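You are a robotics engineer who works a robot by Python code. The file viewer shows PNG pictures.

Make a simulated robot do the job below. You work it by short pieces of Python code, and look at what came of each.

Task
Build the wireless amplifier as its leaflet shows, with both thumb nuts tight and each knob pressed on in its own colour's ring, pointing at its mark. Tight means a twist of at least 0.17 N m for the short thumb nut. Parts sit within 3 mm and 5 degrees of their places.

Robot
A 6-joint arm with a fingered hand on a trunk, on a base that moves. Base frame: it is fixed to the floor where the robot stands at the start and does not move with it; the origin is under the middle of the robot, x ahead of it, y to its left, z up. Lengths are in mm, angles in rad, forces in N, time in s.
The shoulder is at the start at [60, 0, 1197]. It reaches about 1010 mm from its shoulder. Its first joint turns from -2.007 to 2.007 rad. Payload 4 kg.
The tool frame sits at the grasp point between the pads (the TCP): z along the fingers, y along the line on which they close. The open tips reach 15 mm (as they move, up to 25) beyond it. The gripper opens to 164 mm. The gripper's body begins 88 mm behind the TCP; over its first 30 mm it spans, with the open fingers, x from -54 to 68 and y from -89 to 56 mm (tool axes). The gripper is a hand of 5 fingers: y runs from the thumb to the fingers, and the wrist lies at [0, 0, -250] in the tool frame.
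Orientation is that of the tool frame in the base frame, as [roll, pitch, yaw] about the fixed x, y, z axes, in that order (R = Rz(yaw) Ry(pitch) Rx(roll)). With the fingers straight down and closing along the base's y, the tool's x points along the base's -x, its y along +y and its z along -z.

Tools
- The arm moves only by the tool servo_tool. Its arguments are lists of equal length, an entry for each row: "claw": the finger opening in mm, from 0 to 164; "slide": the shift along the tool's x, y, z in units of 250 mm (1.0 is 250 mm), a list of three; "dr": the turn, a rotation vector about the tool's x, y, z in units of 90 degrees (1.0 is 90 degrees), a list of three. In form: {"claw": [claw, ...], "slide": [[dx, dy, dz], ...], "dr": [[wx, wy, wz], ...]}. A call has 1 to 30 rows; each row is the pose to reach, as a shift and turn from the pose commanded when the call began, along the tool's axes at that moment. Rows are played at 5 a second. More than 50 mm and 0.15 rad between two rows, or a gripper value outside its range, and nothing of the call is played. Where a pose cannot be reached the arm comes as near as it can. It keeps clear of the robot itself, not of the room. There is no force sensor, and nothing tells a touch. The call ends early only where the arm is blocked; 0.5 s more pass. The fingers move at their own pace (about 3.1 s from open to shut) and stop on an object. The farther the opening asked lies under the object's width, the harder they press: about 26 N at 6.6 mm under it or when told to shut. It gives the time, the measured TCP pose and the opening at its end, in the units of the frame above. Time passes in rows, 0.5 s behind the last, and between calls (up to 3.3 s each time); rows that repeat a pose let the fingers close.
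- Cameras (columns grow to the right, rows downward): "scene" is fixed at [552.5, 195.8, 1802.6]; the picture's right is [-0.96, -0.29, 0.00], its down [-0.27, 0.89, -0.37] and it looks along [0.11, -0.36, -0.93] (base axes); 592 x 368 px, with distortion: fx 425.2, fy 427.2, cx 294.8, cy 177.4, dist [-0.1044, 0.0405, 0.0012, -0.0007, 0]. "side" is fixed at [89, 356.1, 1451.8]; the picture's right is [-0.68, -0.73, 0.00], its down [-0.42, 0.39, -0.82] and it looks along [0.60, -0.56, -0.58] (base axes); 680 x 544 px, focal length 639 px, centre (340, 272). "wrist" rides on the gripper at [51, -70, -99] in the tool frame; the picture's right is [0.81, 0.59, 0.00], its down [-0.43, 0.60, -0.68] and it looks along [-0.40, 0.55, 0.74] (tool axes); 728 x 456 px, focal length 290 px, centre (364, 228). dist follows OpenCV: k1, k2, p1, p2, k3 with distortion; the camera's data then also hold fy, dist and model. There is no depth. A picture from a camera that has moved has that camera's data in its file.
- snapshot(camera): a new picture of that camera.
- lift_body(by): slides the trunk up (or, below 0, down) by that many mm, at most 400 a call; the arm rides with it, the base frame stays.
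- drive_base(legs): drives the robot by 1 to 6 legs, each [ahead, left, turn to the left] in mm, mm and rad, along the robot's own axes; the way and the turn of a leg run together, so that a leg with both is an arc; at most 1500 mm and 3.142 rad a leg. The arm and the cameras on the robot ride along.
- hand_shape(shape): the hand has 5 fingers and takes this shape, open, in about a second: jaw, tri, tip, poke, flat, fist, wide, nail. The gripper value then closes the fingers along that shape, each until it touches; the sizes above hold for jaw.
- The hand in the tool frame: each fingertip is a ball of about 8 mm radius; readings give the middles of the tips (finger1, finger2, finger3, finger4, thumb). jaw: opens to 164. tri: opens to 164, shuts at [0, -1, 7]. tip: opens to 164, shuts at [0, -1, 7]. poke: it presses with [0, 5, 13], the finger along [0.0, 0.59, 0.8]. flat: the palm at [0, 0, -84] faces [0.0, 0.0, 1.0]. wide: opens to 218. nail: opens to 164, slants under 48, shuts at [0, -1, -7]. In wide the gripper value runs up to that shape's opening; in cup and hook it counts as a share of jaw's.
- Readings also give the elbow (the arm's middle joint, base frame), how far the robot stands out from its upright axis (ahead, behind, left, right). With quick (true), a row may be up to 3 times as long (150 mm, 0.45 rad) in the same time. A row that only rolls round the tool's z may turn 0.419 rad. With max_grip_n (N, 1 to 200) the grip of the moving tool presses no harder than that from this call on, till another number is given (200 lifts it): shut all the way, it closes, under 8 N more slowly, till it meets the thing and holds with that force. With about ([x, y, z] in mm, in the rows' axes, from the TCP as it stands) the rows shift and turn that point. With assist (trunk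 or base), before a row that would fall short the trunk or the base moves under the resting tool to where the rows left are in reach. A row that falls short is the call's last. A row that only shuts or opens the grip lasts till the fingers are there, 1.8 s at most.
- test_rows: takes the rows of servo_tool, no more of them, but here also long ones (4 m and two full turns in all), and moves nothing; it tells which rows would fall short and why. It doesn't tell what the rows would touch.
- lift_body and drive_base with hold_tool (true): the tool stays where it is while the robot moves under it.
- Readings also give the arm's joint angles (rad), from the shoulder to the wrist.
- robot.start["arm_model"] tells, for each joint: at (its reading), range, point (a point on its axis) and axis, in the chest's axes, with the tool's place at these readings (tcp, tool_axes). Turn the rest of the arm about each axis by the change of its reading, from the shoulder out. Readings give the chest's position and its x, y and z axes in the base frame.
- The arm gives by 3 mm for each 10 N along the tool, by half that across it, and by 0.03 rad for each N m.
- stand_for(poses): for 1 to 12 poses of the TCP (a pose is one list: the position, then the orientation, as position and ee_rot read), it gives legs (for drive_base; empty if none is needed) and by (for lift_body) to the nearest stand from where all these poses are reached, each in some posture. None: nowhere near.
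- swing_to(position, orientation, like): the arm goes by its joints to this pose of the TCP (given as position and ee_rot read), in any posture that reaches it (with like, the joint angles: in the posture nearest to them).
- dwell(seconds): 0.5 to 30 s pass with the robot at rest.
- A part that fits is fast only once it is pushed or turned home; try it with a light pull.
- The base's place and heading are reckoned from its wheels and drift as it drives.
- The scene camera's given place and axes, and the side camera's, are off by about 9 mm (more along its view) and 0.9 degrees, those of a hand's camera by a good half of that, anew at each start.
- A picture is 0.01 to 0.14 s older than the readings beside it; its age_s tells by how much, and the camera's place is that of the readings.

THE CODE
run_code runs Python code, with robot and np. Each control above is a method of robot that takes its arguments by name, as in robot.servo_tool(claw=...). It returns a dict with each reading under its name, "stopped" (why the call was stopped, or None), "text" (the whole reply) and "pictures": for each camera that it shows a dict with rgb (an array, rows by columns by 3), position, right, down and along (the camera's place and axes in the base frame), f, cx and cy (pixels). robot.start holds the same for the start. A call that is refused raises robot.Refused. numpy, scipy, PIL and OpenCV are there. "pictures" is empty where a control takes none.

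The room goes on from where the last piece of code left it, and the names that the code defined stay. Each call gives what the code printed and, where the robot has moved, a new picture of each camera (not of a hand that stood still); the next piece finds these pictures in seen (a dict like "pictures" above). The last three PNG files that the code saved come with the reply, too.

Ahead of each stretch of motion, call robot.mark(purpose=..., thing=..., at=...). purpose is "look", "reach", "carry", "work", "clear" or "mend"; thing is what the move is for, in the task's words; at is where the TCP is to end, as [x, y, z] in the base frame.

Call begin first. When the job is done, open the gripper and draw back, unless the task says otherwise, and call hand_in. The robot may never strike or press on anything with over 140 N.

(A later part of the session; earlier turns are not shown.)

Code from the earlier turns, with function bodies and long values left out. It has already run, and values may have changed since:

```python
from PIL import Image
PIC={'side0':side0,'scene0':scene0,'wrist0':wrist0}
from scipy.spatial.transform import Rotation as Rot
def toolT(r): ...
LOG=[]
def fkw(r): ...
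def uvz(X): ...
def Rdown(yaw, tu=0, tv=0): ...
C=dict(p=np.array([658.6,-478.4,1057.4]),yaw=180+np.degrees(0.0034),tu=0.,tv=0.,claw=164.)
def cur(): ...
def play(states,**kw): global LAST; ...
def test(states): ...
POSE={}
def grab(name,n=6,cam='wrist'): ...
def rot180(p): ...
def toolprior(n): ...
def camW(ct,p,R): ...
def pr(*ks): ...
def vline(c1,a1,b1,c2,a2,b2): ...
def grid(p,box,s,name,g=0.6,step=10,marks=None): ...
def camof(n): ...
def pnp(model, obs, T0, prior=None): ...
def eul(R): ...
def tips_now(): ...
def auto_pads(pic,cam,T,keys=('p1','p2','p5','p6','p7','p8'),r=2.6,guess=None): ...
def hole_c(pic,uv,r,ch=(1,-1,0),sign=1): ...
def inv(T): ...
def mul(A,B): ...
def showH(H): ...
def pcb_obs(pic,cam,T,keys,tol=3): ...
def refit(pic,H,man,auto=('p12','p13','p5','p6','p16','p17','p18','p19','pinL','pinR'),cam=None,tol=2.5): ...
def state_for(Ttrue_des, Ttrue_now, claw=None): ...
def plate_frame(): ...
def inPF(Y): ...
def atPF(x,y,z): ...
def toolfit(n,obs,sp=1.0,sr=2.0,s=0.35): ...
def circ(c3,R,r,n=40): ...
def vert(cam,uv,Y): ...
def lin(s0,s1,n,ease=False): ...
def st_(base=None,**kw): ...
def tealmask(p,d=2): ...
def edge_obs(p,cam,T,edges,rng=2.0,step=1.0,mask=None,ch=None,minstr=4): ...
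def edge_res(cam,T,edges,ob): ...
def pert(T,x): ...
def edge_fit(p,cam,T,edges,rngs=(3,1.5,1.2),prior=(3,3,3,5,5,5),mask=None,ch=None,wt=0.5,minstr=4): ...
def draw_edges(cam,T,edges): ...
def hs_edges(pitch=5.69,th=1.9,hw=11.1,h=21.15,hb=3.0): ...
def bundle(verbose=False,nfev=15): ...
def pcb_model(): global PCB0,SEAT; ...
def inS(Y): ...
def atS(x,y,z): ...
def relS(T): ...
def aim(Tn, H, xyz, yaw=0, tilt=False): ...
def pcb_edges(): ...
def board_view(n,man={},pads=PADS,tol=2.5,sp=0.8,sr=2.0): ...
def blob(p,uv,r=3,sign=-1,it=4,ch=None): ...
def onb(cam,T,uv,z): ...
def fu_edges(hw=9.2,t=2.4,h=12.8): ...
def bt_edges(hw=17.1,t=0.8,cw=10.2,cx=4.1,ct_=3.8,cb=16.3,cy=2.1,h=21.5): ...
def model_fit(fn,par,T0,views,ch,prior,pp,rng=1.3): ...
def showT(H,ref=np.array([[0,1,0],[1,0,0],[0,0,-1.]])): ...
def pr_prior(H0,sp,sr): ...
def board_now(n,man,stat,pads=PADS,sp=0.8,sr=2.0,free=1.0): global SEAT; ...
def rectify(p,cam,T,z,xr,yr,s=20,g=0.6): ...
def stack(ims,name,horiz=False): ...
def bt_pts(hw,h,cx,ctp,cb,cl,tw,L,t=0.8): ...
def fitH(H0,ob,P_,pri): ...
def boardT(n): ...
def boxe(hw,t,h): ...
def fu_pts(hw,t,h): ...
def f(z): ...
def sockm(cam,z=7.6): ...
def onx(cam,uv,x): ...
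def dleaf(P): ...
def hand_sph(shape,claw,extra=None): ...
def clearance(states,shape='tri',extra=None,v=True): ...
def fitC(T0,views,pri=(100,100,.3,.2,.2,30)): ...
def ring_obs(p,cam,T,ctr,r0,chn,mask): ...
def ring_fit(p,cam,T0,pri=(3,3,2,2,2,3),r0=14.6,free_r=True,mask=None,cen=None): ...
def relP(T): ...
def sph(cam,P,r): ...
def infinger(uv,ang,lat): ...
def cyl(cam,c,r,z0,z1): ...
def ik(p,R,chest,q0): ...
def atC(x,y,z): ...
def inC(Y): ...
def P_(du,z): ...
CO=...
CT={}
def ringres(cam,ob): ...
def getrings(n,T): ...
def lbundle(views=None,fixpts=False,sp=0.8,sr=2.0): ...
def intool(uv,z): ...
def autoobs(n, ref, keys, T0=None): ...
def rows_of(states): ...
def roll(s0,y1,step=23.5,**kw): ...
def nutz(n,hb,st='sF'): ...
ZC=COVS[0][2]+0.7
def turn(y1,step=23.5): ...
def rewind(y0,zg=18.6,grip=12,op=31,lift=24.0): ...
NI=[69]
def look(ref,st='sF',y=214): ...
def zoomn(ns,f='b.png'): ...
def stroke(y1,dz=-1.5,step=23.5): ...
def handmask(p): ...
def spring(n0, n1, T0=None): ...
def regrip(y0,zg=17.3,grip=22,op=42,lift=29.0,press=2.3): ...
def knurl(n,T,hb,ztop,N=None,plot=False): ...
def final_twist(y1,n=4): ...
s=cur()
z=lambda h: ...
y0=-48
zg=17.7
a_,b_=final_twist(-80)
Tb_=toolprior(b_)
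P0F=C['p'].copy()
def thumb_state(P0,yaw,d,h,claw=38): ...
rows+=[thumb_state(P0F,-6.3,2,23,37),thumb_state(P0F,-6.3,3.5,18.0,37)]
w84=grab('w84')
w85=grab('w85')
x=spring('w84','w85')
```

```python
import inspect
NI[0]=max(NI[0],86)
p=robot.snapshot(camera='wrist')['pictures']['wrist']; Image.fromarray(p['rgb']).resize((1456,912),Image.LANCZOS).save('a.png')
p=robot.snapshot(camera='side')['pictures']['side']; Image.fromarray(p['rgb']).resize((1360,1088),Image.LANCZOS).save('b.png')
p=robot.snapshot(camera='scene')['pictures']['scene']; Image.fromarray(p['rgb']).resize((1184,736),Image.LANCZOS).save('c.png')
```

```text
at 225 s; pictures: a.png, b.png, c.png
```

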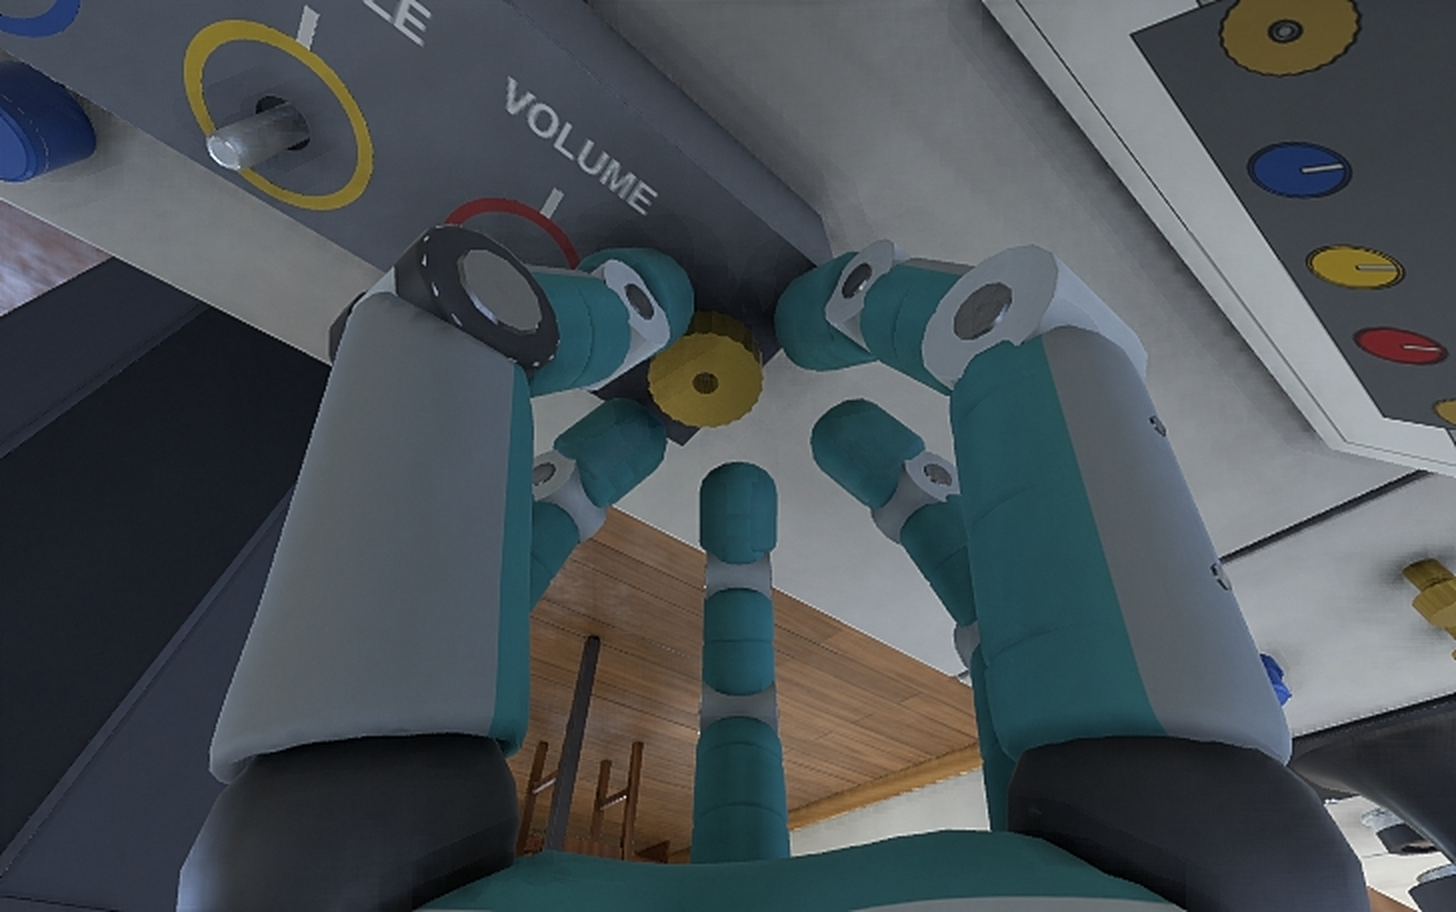

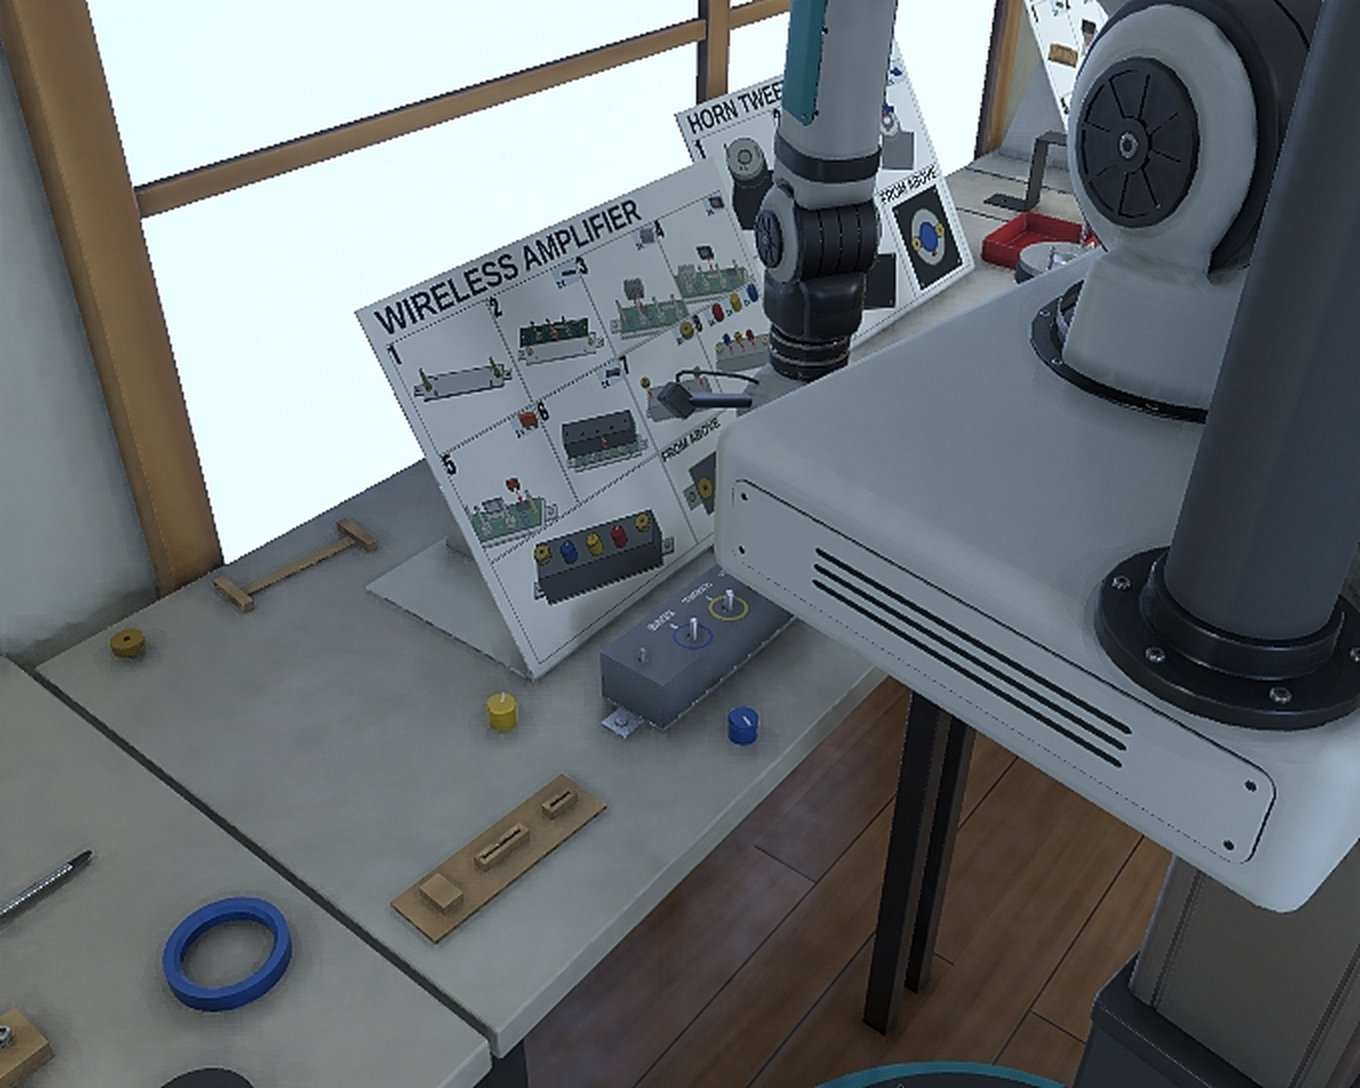

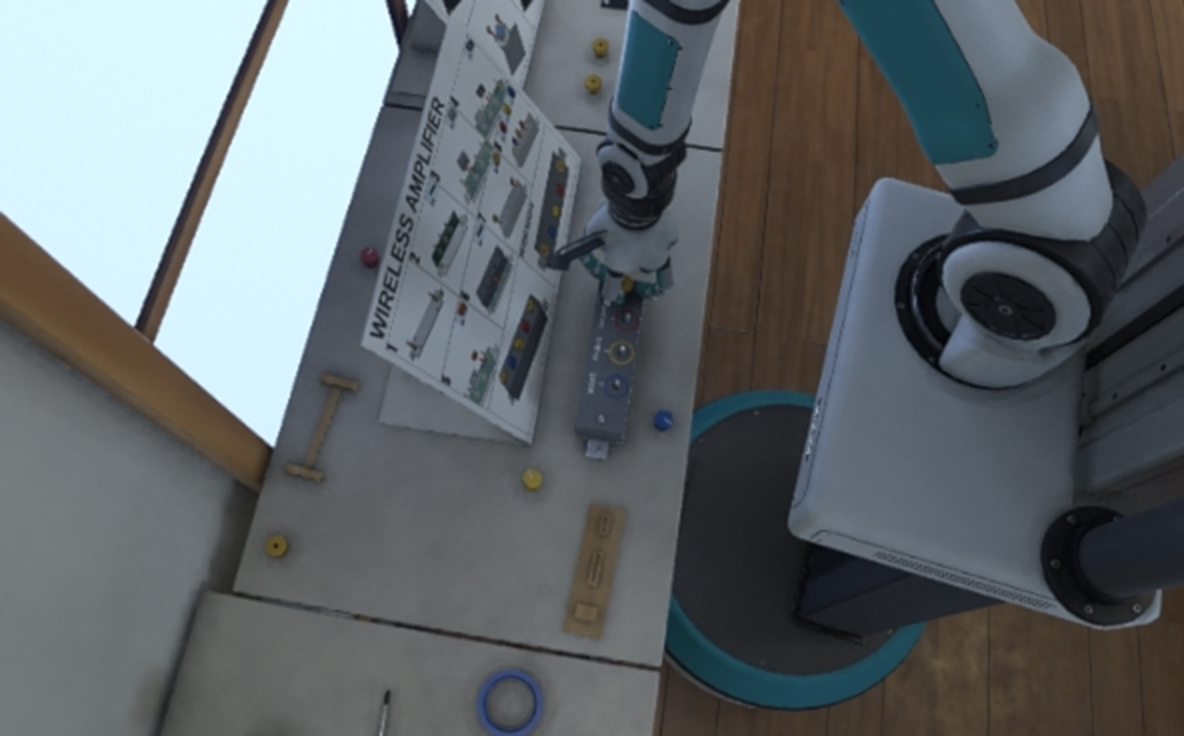

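```python
for s,r in LOG[-32:]:
    print('t',r['t'],'uv',uvz(s[:3]-P0F)[:2],'h %.1f'%(s[2]-ZC),'yaw %.1f'%s[3],'claw',s[6],'w',r['width'],r['shape'],r['fingertips'])
print([ (n,POSE[n]['r']['t']) for n in POSE if n[0]=='w' and n[1:].isdigit() and int(n[1:])>=66])
```

```text
t 132.9 uv [ 0.46 87.1 ] h -0.3 yaw 98.0 claw 45.0 w 64.1 tri [[106.0, -37.6, -5.7], [23.4, 33.2, 7.2], [-23.9, 34.9, 7.4], [-98.0, -35.9, -0.5], [-0.4, -35.7, 5.1]]
t 134.0 uv [ 0.46 87.1 ] h -9.3 yaw 98.0 claw 45.0 w 64.3 tri [[107.0, -37.0, -6.6], [22.7, 32.7, 5.2], [-23.5, 32.6, 5.0], [-98.0, -35.9, -0.5], [-0.4, -35.7, 5.1]]
t 136.4 uv [ 0.46 87.1 ] h -0.3 yaw 98.0 claw 100.0 w 99.2 tri [[112.8, -36.7, -10.5], [34.2, 47.0, 7.1], [-33.9, 47.1, 6.6], [-113.0, -36.8, -11.5], [0.8, -58.8, 5.9]]
t 144.2 uv [-67.15  32.96] h -3.0 yaw 242.7 claw 0.0 w 0.1 jaw [[8.7, -3.0, 11.6], [4.9, 7.5, 11.3], [-5.7, 7.3, 10.0], [-9.5, -3.1, 8.6], [0.3, -8.5, 8.1]]
t 146.5 uv [-84.15  32.75] h -17.5 yaw 242.7 claw 8.0 w 8.9 jaw [[11.9, -4.2, 6.9], [6.5, 9.5, 7.9], [-6.8, 10.2, 5.9], [-12.6, -3.7, 8.1], [-0.7, -12.2, 6.4]]
t 147.9 uv [-83.65  32.76] h -16.5 yaw 242.7 claw 34.0 w 34.0 jaw [[23.3, -6.8, 6.3], [15.2, 19.5, 7.4], [-15.6, 20.6, 6.3], [-23.3, -6.6, 6.4], [-0.1, -25.6, 6.1]]
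t 150.3 uv [-83.54  32.28] h -27.7 yaw 242.7 claw 10.0 w 26.3 jaw [[15.3, -5.3, 3.9], [11.4, 14.6, 4.5], [-11.2, 13.6, 5.4], [-17.3, -5.2, 5.3], [-0.2, -18.3, 4.8]]
t 151.4 uv [-83.54  32.28] h -13.7 yaw 242.7 claw 10.0 w 26.3 jaw [[15.3, -5.3, 3.9], [11.4, 14.6, 4.5], [-11.2, 13.6, 5.4], [-17.3, -5.2, 5.3], [-0.2, -18.3, 4.8]]
t 153.7 uv [ 0.61 -0.99] h 29.3 yaw 242.7 claw 10.0 w 26.2 jaw [[15.3, -5.3, 3.9], [10.1, 13.8, 4.9], [-10.0, 14.0, 4.9], [-17.3, -5.2, 5.3], [-0.2, -18.3, 4.8]]
t 154.9 uv [-0.1 -0.3] h 20.8 yaw 242.7 claw 10.0 w 26.2 jaw [[15.6, -5.9, 5.3], [10.1, 13.8, 4.9], [-10.0, 14.0, 4.9], [-17.3, -5.2, 5.3], [-0.2, -18.3, 4.8]]
t 155.5 uv [0. 0.] h 17.8 yaw 242.7 claw 10.0 w 26.3 jaw [[15.6, -5.9, 5.3], [10.1, 13.8, 4.9], [-10.0, 14.0, 4.9], [-17.3, -5.2, 5.3], [-0.2, -18.3, 4.8]]
t 159.2 uv [0. 0.] h 17.8 yaw -90.0 claw 10.0 w 26.2 jaw [[16.9, -5.1, 4.2], [10.1, 13.8, 4.9], [-10.0, 14.0, 4.9], [-17.3, -5.2, 5.3], [-0.2, -18.3, 4.8]]
t 168.7 uv [0. 0.] h 16.6 yaw 222.0 claw 10.0 w 27.4 jaw [[19.8, -6.8, 6.1], [14.0, 16.7, 6.2], [-13.3, 17.2, 6.7], [-19.8, -7.7, 6.0], [0.0, -20.7, 6.7]]
t 174.4 uv [0. 0.] h 18.6 yaw 222.0 claw 0.0 w 20.9 jaw [[17.4, -5.3, 6.6], [9.9, 14.5, 6.2], [-10.1, 15.3, 5.8], [-16.4, -6.5, 6.4], [-0.8, -18.0, 6.5]]
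t 178.7 uv [0. 0.] h 18.6 yaw -95.0 claw 0.0 w 20.7 jaw [[16.1, -6.5, 7.0], [11.1, 13.6, 6.6], [-10.8, 13.9, 5.8], [-16.4, -6.5, 6.4], [-0.8, -18.0, 6.5]]
t 184.7 uv [0. 0.] h 18.6 yaw 222.0 claw 0.0 w 27.0 jaw [[18.3, -6.1, 4.6], [10.9, 15.5, 5.9], [-9.7, 14.1, 3.7], [-16.5, -5.1, 5.1], [0.2, -19.0, 5.2]]
t 189.1 uv [0. 0.] h 17.1 yaw -95.0 claw 0.0 w 28.1 jaw [[18.3, -6.1, 4.6], [10.9, 15.5, 5.9], [-10.0, 13.0, 3.4], [-17.3, -5.9, 5.6], [-0.6, -17.9, 5.1]]
t 194.1 uv [0. 0.] h 18.0 yaw 222.0 claw 0.0 w 26.8 jaw [[18.3, -6.1, 4.6], [10.2, 14.8, 5.0], [-9.2, 14.2, 4.3], [-17.3, -5.9, 5.6], [0.7, -19.2, 5.3]]
t 197.7 uv [0. 0.] h 16.5 yaw -95.0 claw 0.0 w 27.2 jaw [[17.1, -3.6, 4.3], [10.2, 14.8, 5.0], [-9.2, 14.2, 4.3], [-16.8, -4.9, 4.4], [-0.1, -17.9, 4.8]]
t 202.6 uv [0. 0.] h 18.0 yaw 222.0 claw 0.0 w 29.0 jaw [[18.0, -5.8, 4.5], [10.1, 14.5, 5.2], [-9.5, 13.2, 3.7], [-16.6, -4.5, 3.3], [0.0, -19.2, 5.3]]
t 206.3 uv [0. 0.] h 16.5 yaw -95.0 claw 0.0 w 28.0 jaw [[16.6, -6.9, 4.3], [15.4, 10.2, 3.7], [-8.5, 17.1, 4.1], [-15.9, -6.3, 4.1], [0.2, -17.7, 3.5]]
t 207.0 uv [0. 0.] h 16.5 yaw -95.0 claw 31.0 w 29.4 jaw [[17.2, -8.6, 4.2], [17.5, 11.0, 3.9], [-8.4, 19.1, 4.4], [-17.2, -7.0, 3.7], [-0.1, -17.8, 4.1]]
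t 207.9 uv [0. 0.] h 23.5 yaw -95.0 claw 31.0 w 31.5 jaw [[16.7, -6.9, 4.4], [13.9, 12.5, 4.2], [-9.4, 18.4, 3.3], [-17.2, -7.0, 3.7], [-0.1, -17.8, 4.1]]
t 211.8 uv [0. 0.] h 15.3 yaw -5.0 claw 0.0 w 20.5 jaw [[16.2, -5.1, 5.8], [10.7, 13.6, 6.0], [-11.3, 13.4, 5.4], [-15.7, -6.0, 5.2], [-0.2, -17.4, 6.4]]
t 213.3 uv [0. 0.] h 16.3 yaw -42.0 claw 0.0 w 20.2 jaw [[12.3, -10.1, 5.8], [13.5, 11.2, 4.9], [-4.5, 17.2, 6.5], [-15.1, -6.7, 6.7], [0.0, -16.4, 6.2]]
t 214.6 uv [0. 0.] h 16.3 yaw -72.0 claw 0.0 w 18.8 jaw [[10.4, -0.5, 3.3], [10.1, 6.6, 2.4], [6.1, 16.2, 1.3], [-7.4, -11.9, 3.2], [-1.0, -11.1, 3.6]]
t 216.6 uv [0. 0.] h 30.3 yaw -72.0 claw 50.0 w 49.9 jaw [[31.0, -10.1, 6.8], [20.5, 27.0, 6.5], [-19.4, 25.7, 7.0], [-31.8, -9.7, 6.4], [-0.2, -33.4, 6.9]]
t 218.9 uv [0. 0.] h 15.4 yaw -48.0 claw 0.0 w 27.2 jaw [[15.5, -5.9, 3.6], [9.2, 14.0, 4.5], [-9.7, 14.1, 3.9], [-16.2, -5.4, 4.0], [0.1, -17.2, 5.1]]
t 220.2 uv [0. 0.] h 16.4 yaw -80.0 claw 0.0 w 26.7 jaw [[13.8, -11.7, 3.5], [14.3, 9.9, 3.7], [-5.0, 17.4, 3.4], [-16.7, -2.4, 4.3], [-0.4, -17.0, 4.1]]
t 222.1 uv [0. 0.] h 16.4 yaw -80.0 claw 40.0 w 40.2 jaw [[27.3, -8.9, 6.7], [17.5, 21.2, 7.4], [-16.3, 23.0, 6.2], [-25.8, -7.4, 7.3], [-0.6, -28.1, 6.3]]
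t 224.2 uv [-0.86 -3.39] h 18.0 yaw -6.3 claw 37.0 w 35.8 jaw [[21.4, -6.7, 5.0], [12.4, 17.3, 3.9], [-12.2, 17.2, 5.5], [-21.0, -7.2, 4.7], [0.8, -22.8, 4.6]]
t 225.3 uv [ -3.7  -14.54] h 18.0 yaw -6.3 claw 37.0 w 38.0 jaw [[24.6, -7.4, 5.7], [15.2, 21.4, 7.0], [-15.3, 21.4, 7.2], [-25.1, -8.0, 6.1], [0.0, -31.6, 7.9]]
[('w66', 168.7), ('w67', 174.4), ('w68', 178.7), ('w69', 184.7), ('w70', 189.1), ('w71', 194.1), ('w72', 197.7), ('w73', 202.6), ('w74', 206.3), ('w75', 207.0), ('w76', 207.9), ('w77', 211.8), ('w78', 213.3), ('w79', 214.6), ('w80', 216.6), ('w81', 218.9), ('w82', 220.2), ('w83', 222.1), ('w84', 224.2), ('w85', 225.3)]
at 225 s; pictures: none, as the robot has not moved
```

```python
s=[thumb_state(P0F,-6.3,d,18.0,37) for d in (19,23,25)]
robot.mark(purpose='work',thing='thumb nut',at=s[-1][:3].tolist())
play(s)
n=look('w85',y=170) if False else None
p=grab('w86'); NI[0]=87
print(CO['w85'], CT.get('w85'))
Image.fromarray(p['rgb'].astype(np.uint8)).resize((1456,912),Image.LANCZOS).save('a.png')
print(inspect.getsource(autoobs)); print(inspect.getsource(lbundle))
```

```text
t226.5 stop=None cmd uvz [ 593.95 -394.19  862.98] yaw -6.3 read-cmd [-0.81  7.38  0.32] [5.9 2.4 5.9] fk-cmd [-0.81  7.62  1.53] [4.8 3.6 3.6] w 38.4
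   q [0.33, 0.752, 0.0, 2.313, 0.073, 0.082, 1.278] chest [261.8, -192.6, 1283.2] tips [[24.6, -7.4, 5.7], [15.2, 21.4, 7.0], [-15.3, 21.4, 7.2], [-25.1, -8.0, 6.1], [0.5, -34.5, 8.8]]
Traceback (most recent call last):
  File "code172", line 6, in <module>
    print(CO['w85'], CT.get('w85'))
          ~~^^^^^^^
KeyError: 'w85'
at 226 s; pictures: scene, wrist, side
```

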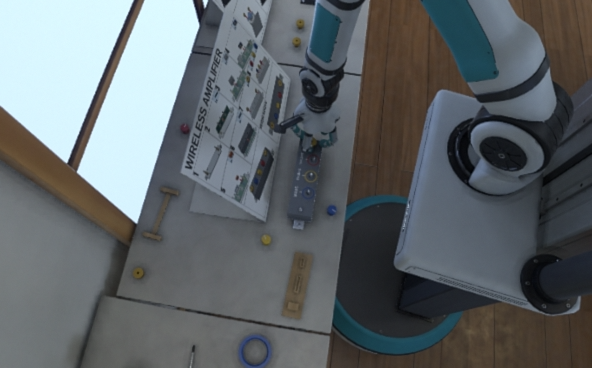

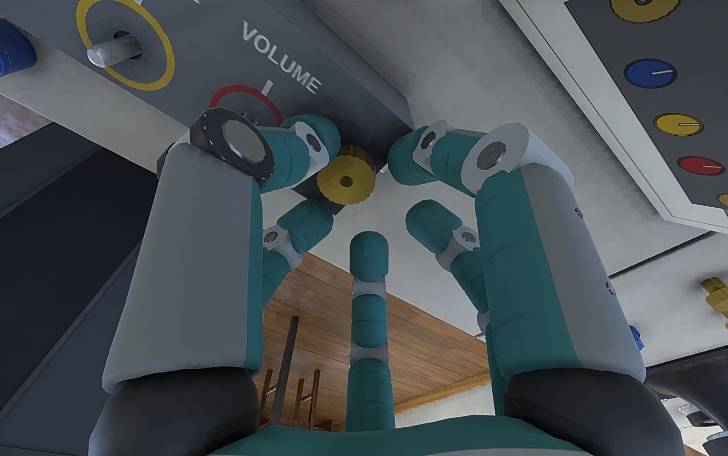

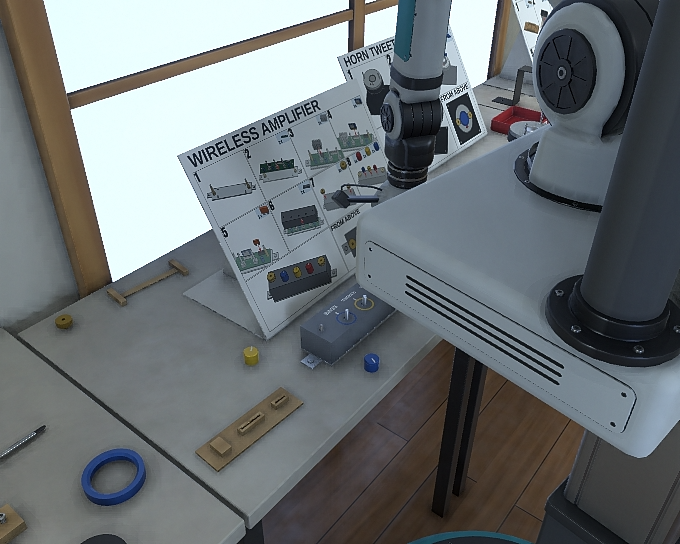

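```python
NI[0]=87
print([k for k in CO if k[0]=='w'][-12:], [k for k in CT][-12:])
for n,g in (('w83',(369.8,214)),('w84',(366,208)),('w85',(352.5,191)),('w86',(346,181))):
    p=PIC[n]; hb=blob(p,g,6,-1); hb=blob(p,hb,6,-1); h=POSE[n]['cmd'][2]-ZC
    print(n,hb,h,intool(hb,h-13.7), POSE[n]['r']['fingertips'][4], uvz(np.array(POSE[n]['r']['position'])-POSE[n]['cmd'][:3]))
    try: knurl(n,toolprior(n),hb,13.8,24)
    except Exception as e: print(e)
ims=[]
for n in ('w85','w86'):
    grid(PIC[n],(290,115,400,235),6,'b.png',g=0.6); ims.append(Image.open('b.png').copy())
stack(ims,'b.png',True)
```

```text
['w68', 'w69', 'w70', 'w71', 'w72', 'w73', 'w74', 'w75', 'w76', 'w77', 'w78', 'w80'] ['w68', 'w69', 'w70', 'w71', 'w72', 'w73', 'w74', 'w75', 'w76', 'w77', 'w78', 'w80']
w83 (370.8, 213.59) 16.399999999999977 [0.19 0.45 2.7 ] [-0.6, -28.1, 6.3] [-0.73  1.06  0.22]
w83 n 203 amp 0.019 phase 0.2 r 12.49
w84 (366.7, 208.46) 18.0 [-0.32 -1.97  4.3 ] [0.8, -22.8, 4.6] [ 0.12  1.52 -1.58]
w84 n 203 amp 0.047 phase 2.1 r 12.43
w85 (352.9, 191.66) 18.0 [  0.25 -12.89   4.3 ] [0.0, -31.6, 7.9] [ 0.58  2.9  -0.48]
w85 n 203 amp 0.066 phase 1.4 r 12.19
w86 (346.76, 181.69) 18.0 [  1.25 -18.39   4.3 ] [0.5, -34.5, 8.8] [-0.81  7.38  0.32]
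w86 n 204 amp 0.078 phase 0.7 r 12.41
at 226 s; pictures: b.png
```

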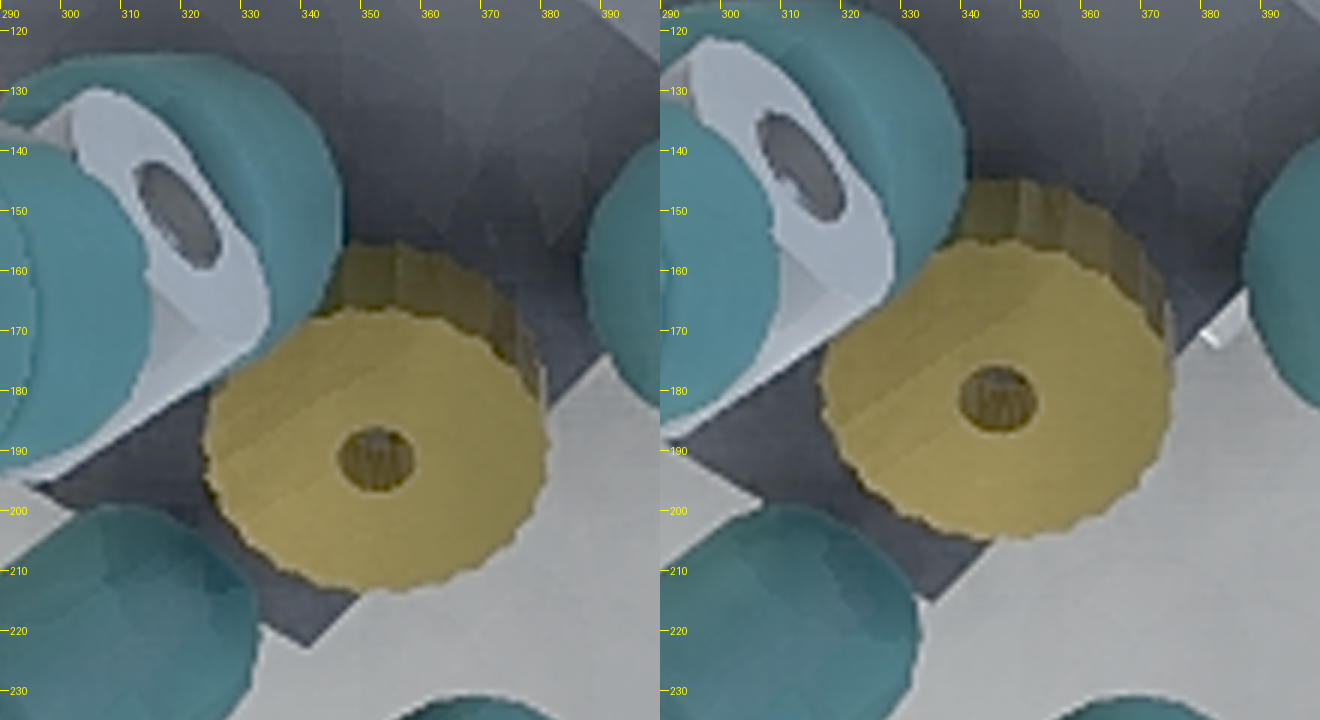

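```python
def tmeas(n,g,P0=None):
    p=PIC[n]; hb=blob(p,g,6,-1); hb=blob(p,hb,6,-1); cmd=POSE[n]['cmd']; h=cmd[2]-ZC; P0=P0F if P0 is None else P0
    c=intool(hb,h-13.7)[:2]; R=Rdown(cmd[3]); c0=(R.T@(P0-cmd[:3]))[:2]; th=np.array(POSE[n]['r']['fingertips'][4][:2])
    rd=(R.T@(np.array(POSE[n]['r']['position'])-cmd[:3]))[:2]
    print(n,hb,'nut in tool',c,'cmd',c0,'give',c0-c,'read give',rd,'thumb-nut',th-c,'dist %.1f'%np.linalg.norm(th-c))
    knurl(n,toolprior(n),hb,13.8,24); return hb
s=[thumb_state(P0F,y,25,18.0,37) for y in (-11,-17,-20.3)]
robot.mark(purpose='work',thing='thumb nut',at=s[-1][:3].tolist())
play(s); grab('w87'); NI[0]=88
tmeas('w86',(346.7,181.7)); tmeas('w87',(346.7,181.7))
ims=[]
for n in ('w86','w87'):
    grid(PIC[n],(290,115,400,235),6,'b.png',g=0.6); ims.append(Image.open('b.png').copy())
stack(ims,'b.png',True)
```

```text
t227.6 stop=None cmd uvz [ 588.27 -391.98  862.98] yaw -20.3 read-cmd [-0.73  9.18 -0.58] [ 5.6 10.7 12.3] fk-cmd [-1.33  9.58  1.66] [ 5.8 10.3 12.9] w 38.3
   q [0.328, 0.75, 0.0, 2.327, 0.077, 0.077, 1.511] chest [261.6, -191.7, 1283.5] tips [[24.6, -7.4, 5.7], [15.2, 21.4, 7.0], [-15.3, 21.4, 7.2], [-25.1, -8.0, 6.1], [0.4, -32.8, 7.4]]
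w86 (346.76, 181.69) nut in tool [  1.25 -18.39] cmd [  0. -25.] give [-1.25 -6.61] read give [-2.61 -6.95] thumb-nut [ -0.75 -16.11] dist 16.1
w86 n 204 amp 0.078 phase 0.7 r 12.41
w87 (355.12, 181.26) nut in tool [  4.19 -16.52] cmd [  0. -25.] give [-4.19 -8.48] read give [-4.99 -7.74] thumb-nut [ -3.79 -16.28] dist 16.7
w87 n 203 amp 0.079 phase 1.3 r 12.33
at 228 s; pictures: scene, wrist, side, b.png
```

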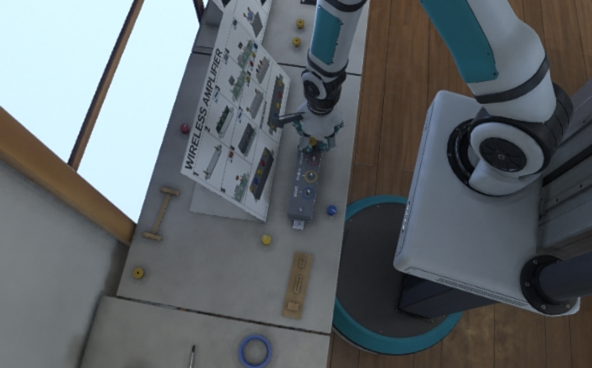

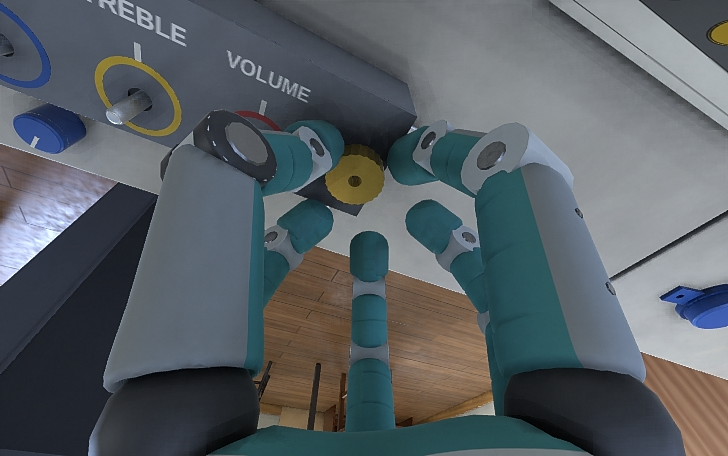

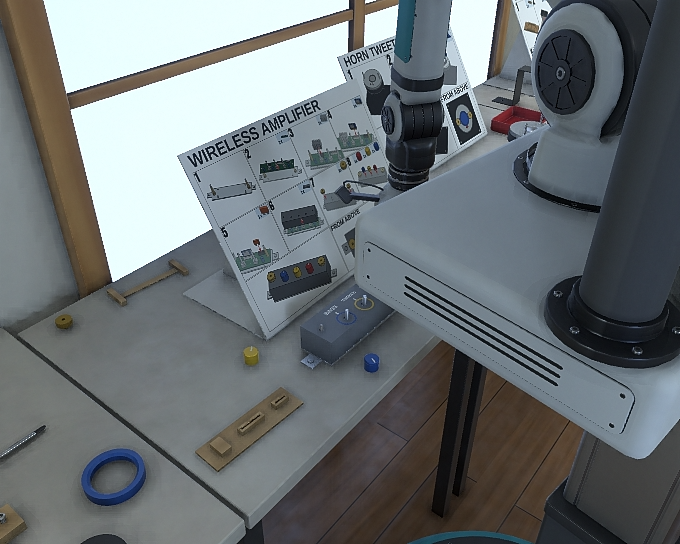

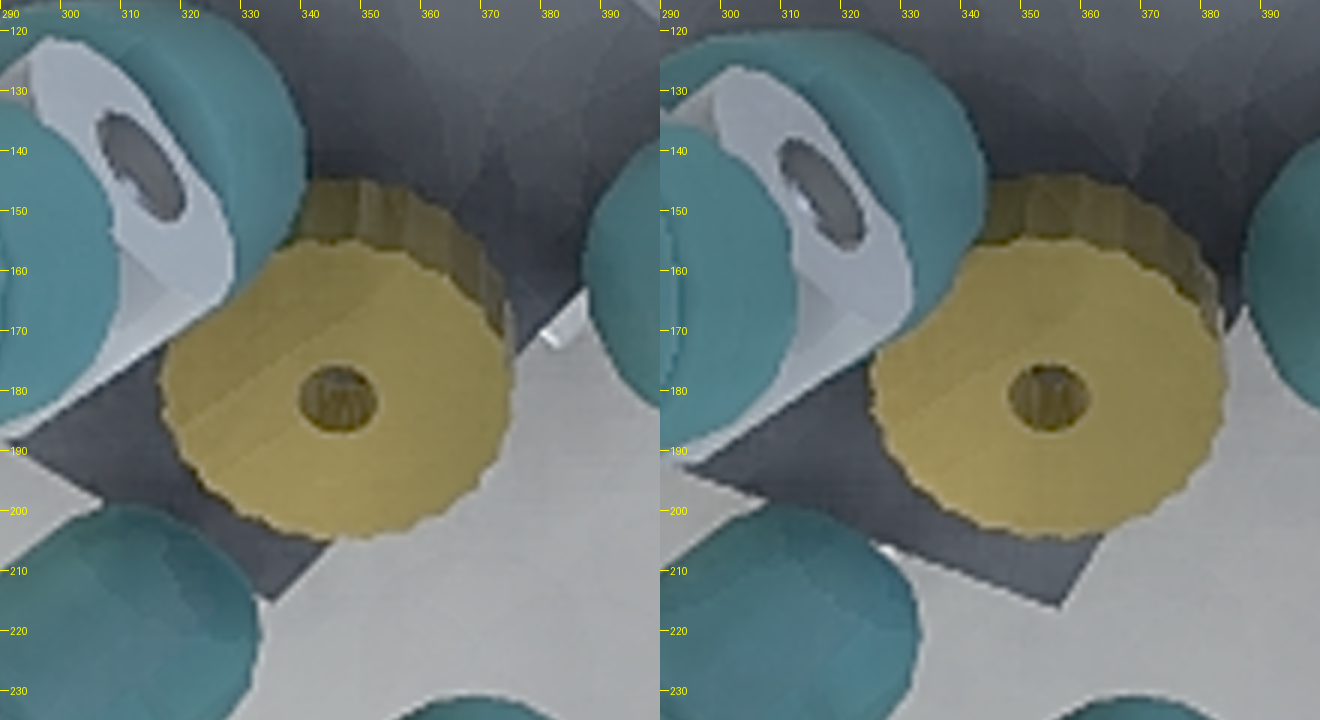

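```python
s=[thumb_state(P0F,y,d,18.0,37) for y,d in ((-25,24.5),(-32,23.5),(-37,23))]
robot.mark(purpose='work',thing='thumb nut',at=s[-1][:3].tolist())
play(s); grab('w88'); NI[0]=89
hb=blob(PIC['w88'],(362,180),9,-1); tmeas('w88',hb)
ims=[]
for n in ('w87','w88'):
    grid(PIC[n],(295,115,405,235),6,'b.png',g=0.6); ims.append(Image.open('b.png').copy())
stack(ims,'b.png',True)
```

```text
t228.6 stop=None cmd uvz [ 583.86 -386.23  862.98] yaw -37.0 read-cmd [ 1.45 10.51 -0.58] [-0.7  1.8 15.8] fk-cmd [0.92 8.75 1.25] [-0.1  1.5 16.2] w 39.4
   q [0.316, 0.747, 0.0, 2.347, 0.075, 0.049, 1.813] chest [262.6, -191.7, 1283.6] tips [[24.6, -7.4, 5.7], [15.2, 21.4, 7.0], [-15.3, 21.4, 7.2], [-25.1, -8.0, 6.1], [0.0, -31.1, 7.1]]
w88 (357.89, 184.42) nut in tool [  4.18 -14.6 ] cmd [  0. -23.] give [-4.18 -8.4 ] read give [-6.41 -8.46] thumb-nut [ -4.18 -16.5 ] dist 17.0
w88 n 203 amp 0.039 phase 2.5 r 12.47
at 229 s; pictures: scene, wrist, side, b.png
```

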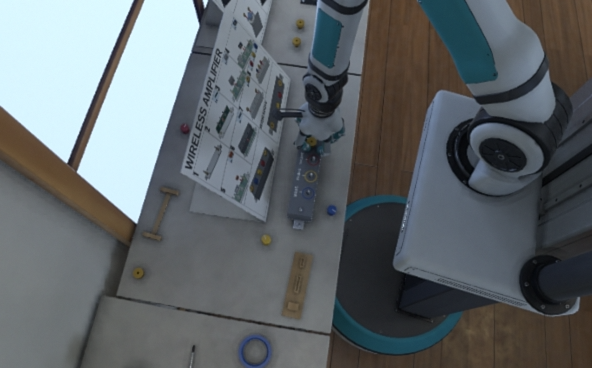

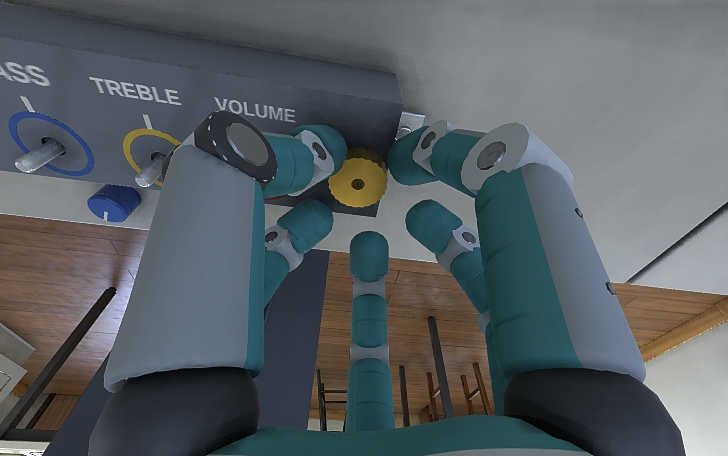

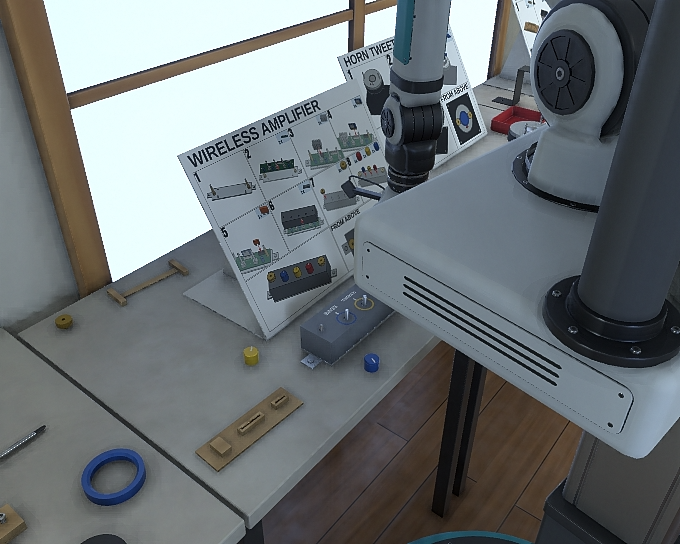

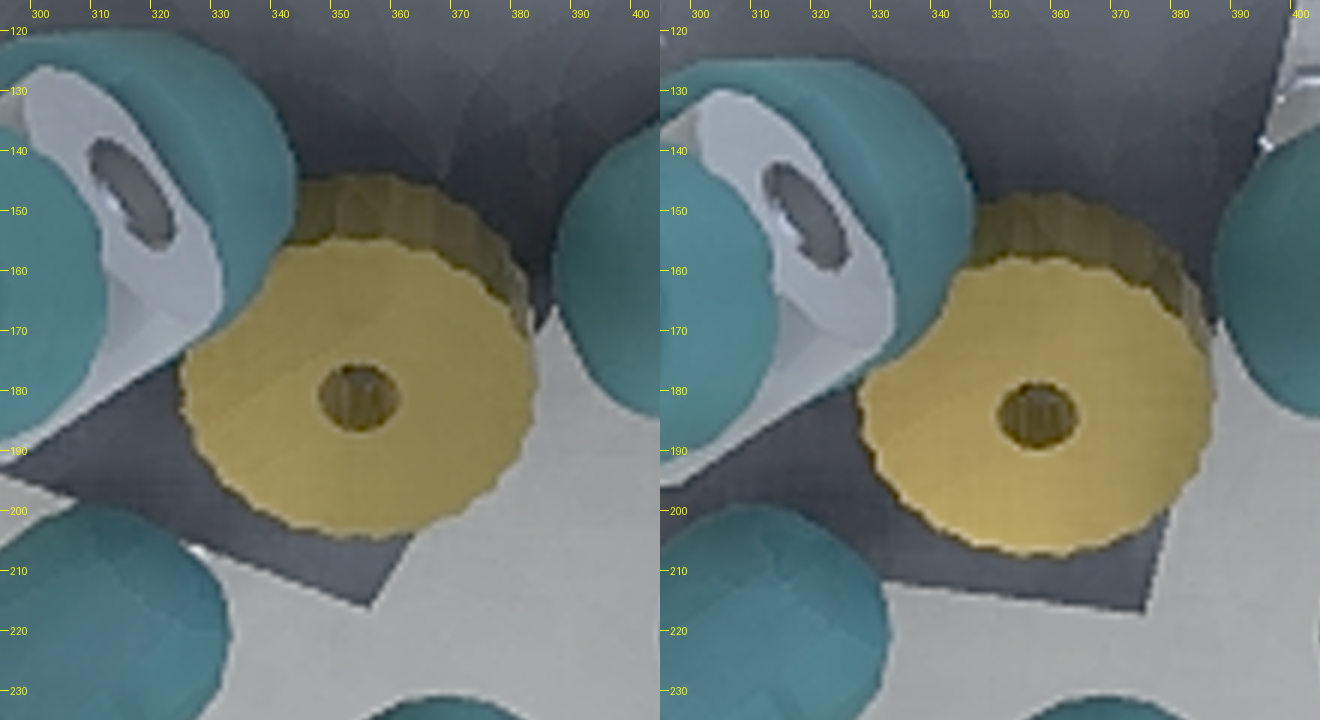

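```python
s=[thumb_state(P0F,y,d,18.0,37) for y,d in ((-41,23),(-44.5,23))]
robot.mark(purpose='work',thing='thumb nut',at=s[-1][:3].tolist())
play(s); grab('w89',n=10); NI[0]=90
hb=blob(PIC['w89'],(360,183),9,-1); tmeas('w89',hb)
ims=[]
for n in ('w88','w89'):
    grid(PIC[n],(315,135,405,215),8,'b.png',g=0.6); ims.append(Image.open('b.png').copy())
stack(ims,'b.png',True)
```

```text
t229.4 stop=None cmd uvz [ 581.88 -383.97  862.98] yaw -44.5 read-cmd [1.55 8.52 0.32] [ 0.2  4.  20.7] fk-cmd [0.57 9.34 1.37] [-0.2  1.5 21.1] w 39.4
   q [0.312, 0.745, 0.0, 2.356, 0.091, 0.042, 1.927] chest [262.6, -191.4, 1283.6] tips [[24.6, -7.4, 5.7], [15.2, 21.4, 7.0], [-15.3, 21.4, 7.2], [-25.1, -8.0, 6.1], [0.0, -31.1, 7.1]]
w89 (359.75, 181.59) nut in tool [  5.65 -15.27] cmd [  0. -23.] give [-5.65 -7.73] read give [-5.81 -6.41] thumb-nut [ -5.65 -15.83] dist 16.8
w89 n 203 amp 0.071 phase 1.4 r 12.39
at 229 s; pictures: scene, wrist, side, b.png
```

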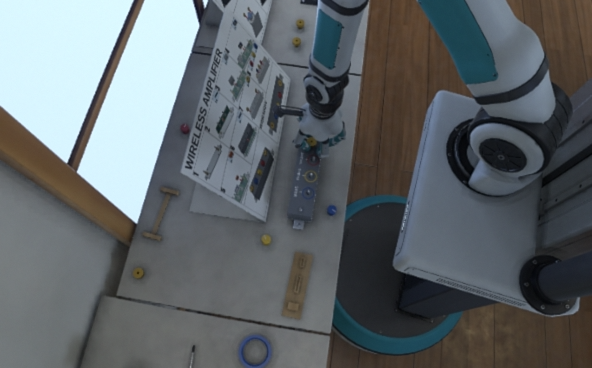

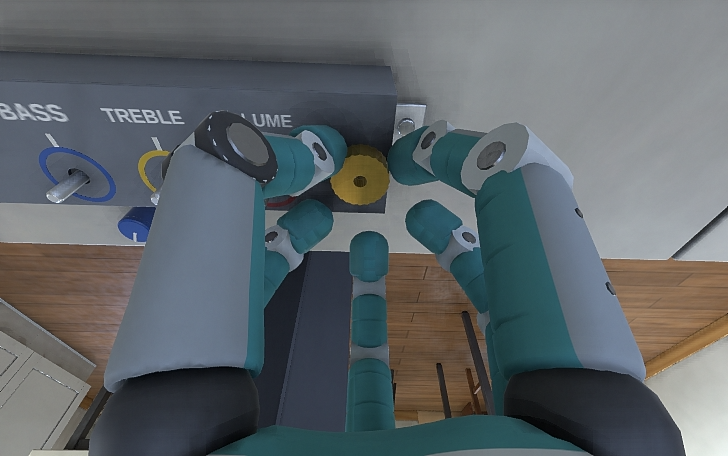

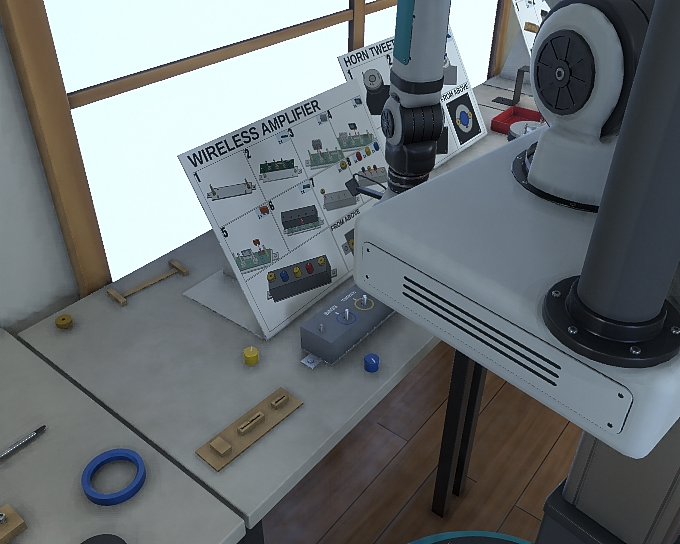

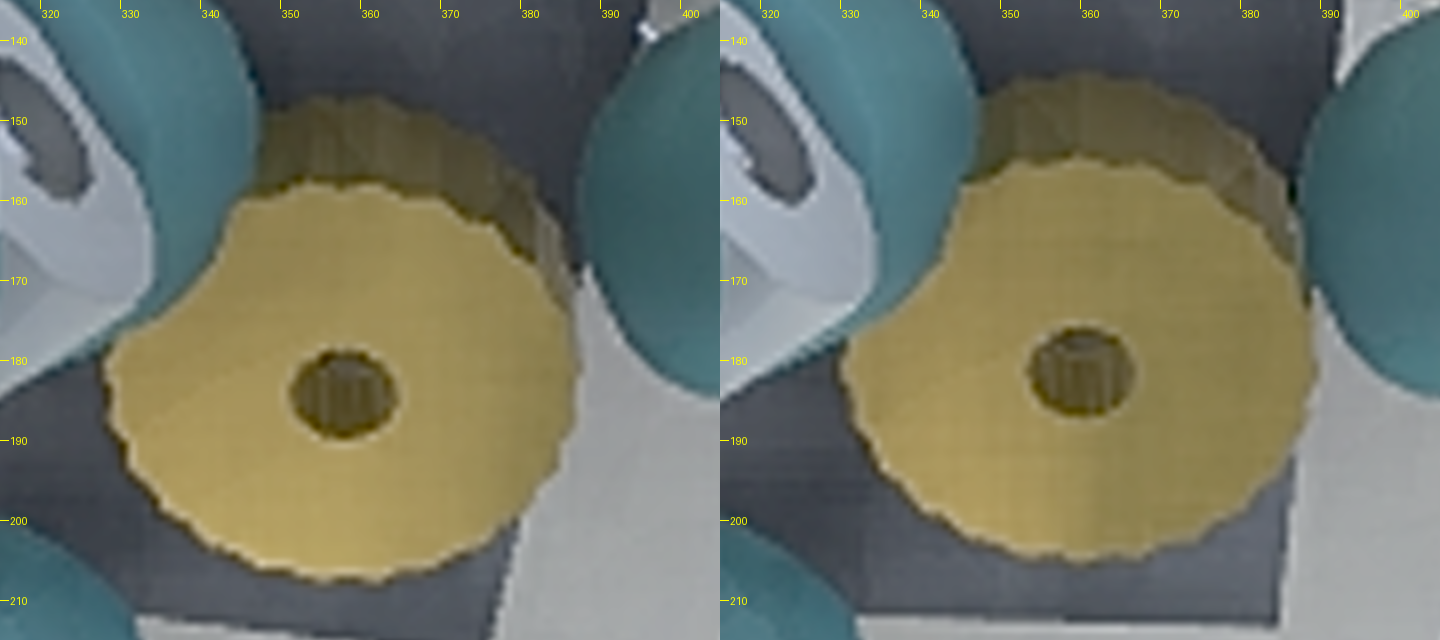

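```python
for s,r in LOG[-9:]:
    Ax=np.array(r['chest axes']); rv=Rot.from_matrix(Ax.T).as_rotvec()*1000
    p,R=toolT(r); p2,R2=fkw(r); Rc=Rdown(*s[3:6]); e=Rot.from_matrix(R@Rc.T).as_rotvec()*1000
    print(r['t'],'yaw',s[3],'chest',r['chest position'],rv.round(1),'base',r['robot x, y, heading'],'give',(p-s[:3]).round(1),(p2-s[:3]).round(1),e.round(1),r['joint angles'])
```

```text
218.9 yaw -48.0 chest [261.8, -195.6, 1282.6] [-0.2  1.   3.4] base [261.2, -197.8, 0.003] give [-0.1  1.6 -1.3] [-1.2  1.3  0.6] [-1.7  3.3 -2.2] [0.262, 0.759, 0.0, 2.32, -0.026, 0.063, 2.178]
220.2 yaw -80.0 chest [262.4, -195.5, 1282.5] [-0.3  1.3  3.4] base [261.3, -197.8, 0.003] give [ 0.4  1.3 -2.5] [-0.8  1.2 -0.6] [0.7 1.7 6.3] [0.265, 0.759, 0.0, 2.32, 0.026, 0.063, 2.672]
222.1 yaw -80.0 chest [262.1, -195.4, 1282.6] [-0.4  1.2  3.4] base [261.2, -197.8, 0.003] give [-0.9  0.9  0.2] [-1.2  1.2  0.4] [1.7 1.9 3.3] [0.265, 0.756, 0.0, 2.321, 0.021, 0.066, 2.681]
224.2 yaw -6.3 chest [262.3, -195.2, 1282.5] [-0.6  1.3  3.5] base [261.2, -197.8, 0.003] give [-0.1  1.5 -1.6] [-1.4  0.9 -0.6] [1.7 0.8 1. ] [0.278, 0.754, 0.0, 2.321, 0.044, 0.068, 1.363]
225.3 yaw -6.3 chest [261.4, -195.1, 1282.6] [-0.8  1.3  3.7] base [261.2, -197.7, 0.003] give [ 0.2  3.  -0.5] [-2.3  2.4  0.4] [3.7 0.6 1. ] [0.309, 0.752, 0.0, 2.318, 0.068, 0.073, 1.307]
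226.5 yaw -6.3 chest [261.8, -192.6, 1283.2] [-2.4  1.2  3.8] base [261.2, -197.6, 0.003] give [-1.8  7.2  0.3] [-1.9  7.4  1.5] [5.9 2.4 5.9] [0.33, 0.752, 0.0, 2.313, 0.073, 0.082, 1.278]
227.6 yaw -20.3 chest [261.6, -191.7, 1283.5] [-3.6  1.4  3.8] base [261.2, -197.6, 0.003] give [-2.   9.  -0.6] [-2.6  9.3  1.7] [ 5.6 10.7 12.3] [0.328, 0.75, 0.0, 2.327, 0.077, 0.077, 1.511]
228.6 yaw -37.0 chest [262.6, -191.7, 1283.6] [-3.9  2.1  3.7] base [261.3, -197.7, 0.003] give [-0.  10.6 -0.6] [-0.3  8.8  1.3] [-0.7  1.8 15.8] [0.316, 0.747, 0.0, 2.347, 0.075, 0.049, 1.813]
229.4 yaw -44.5 chest [262.6, -191.4, 1283.6] [-4.1  2.1  3.7] base [261.3, -197.7, 0.003] give [0.3 8.6 0.3] [-0.7  9.3  1.4] [ 0.2  4.  20.7] [0.312, 0.745, 0.0, 2.356, 0.091, 0.042, 1.927]
at 229 s; pictures: none, as the robot has not moved
```

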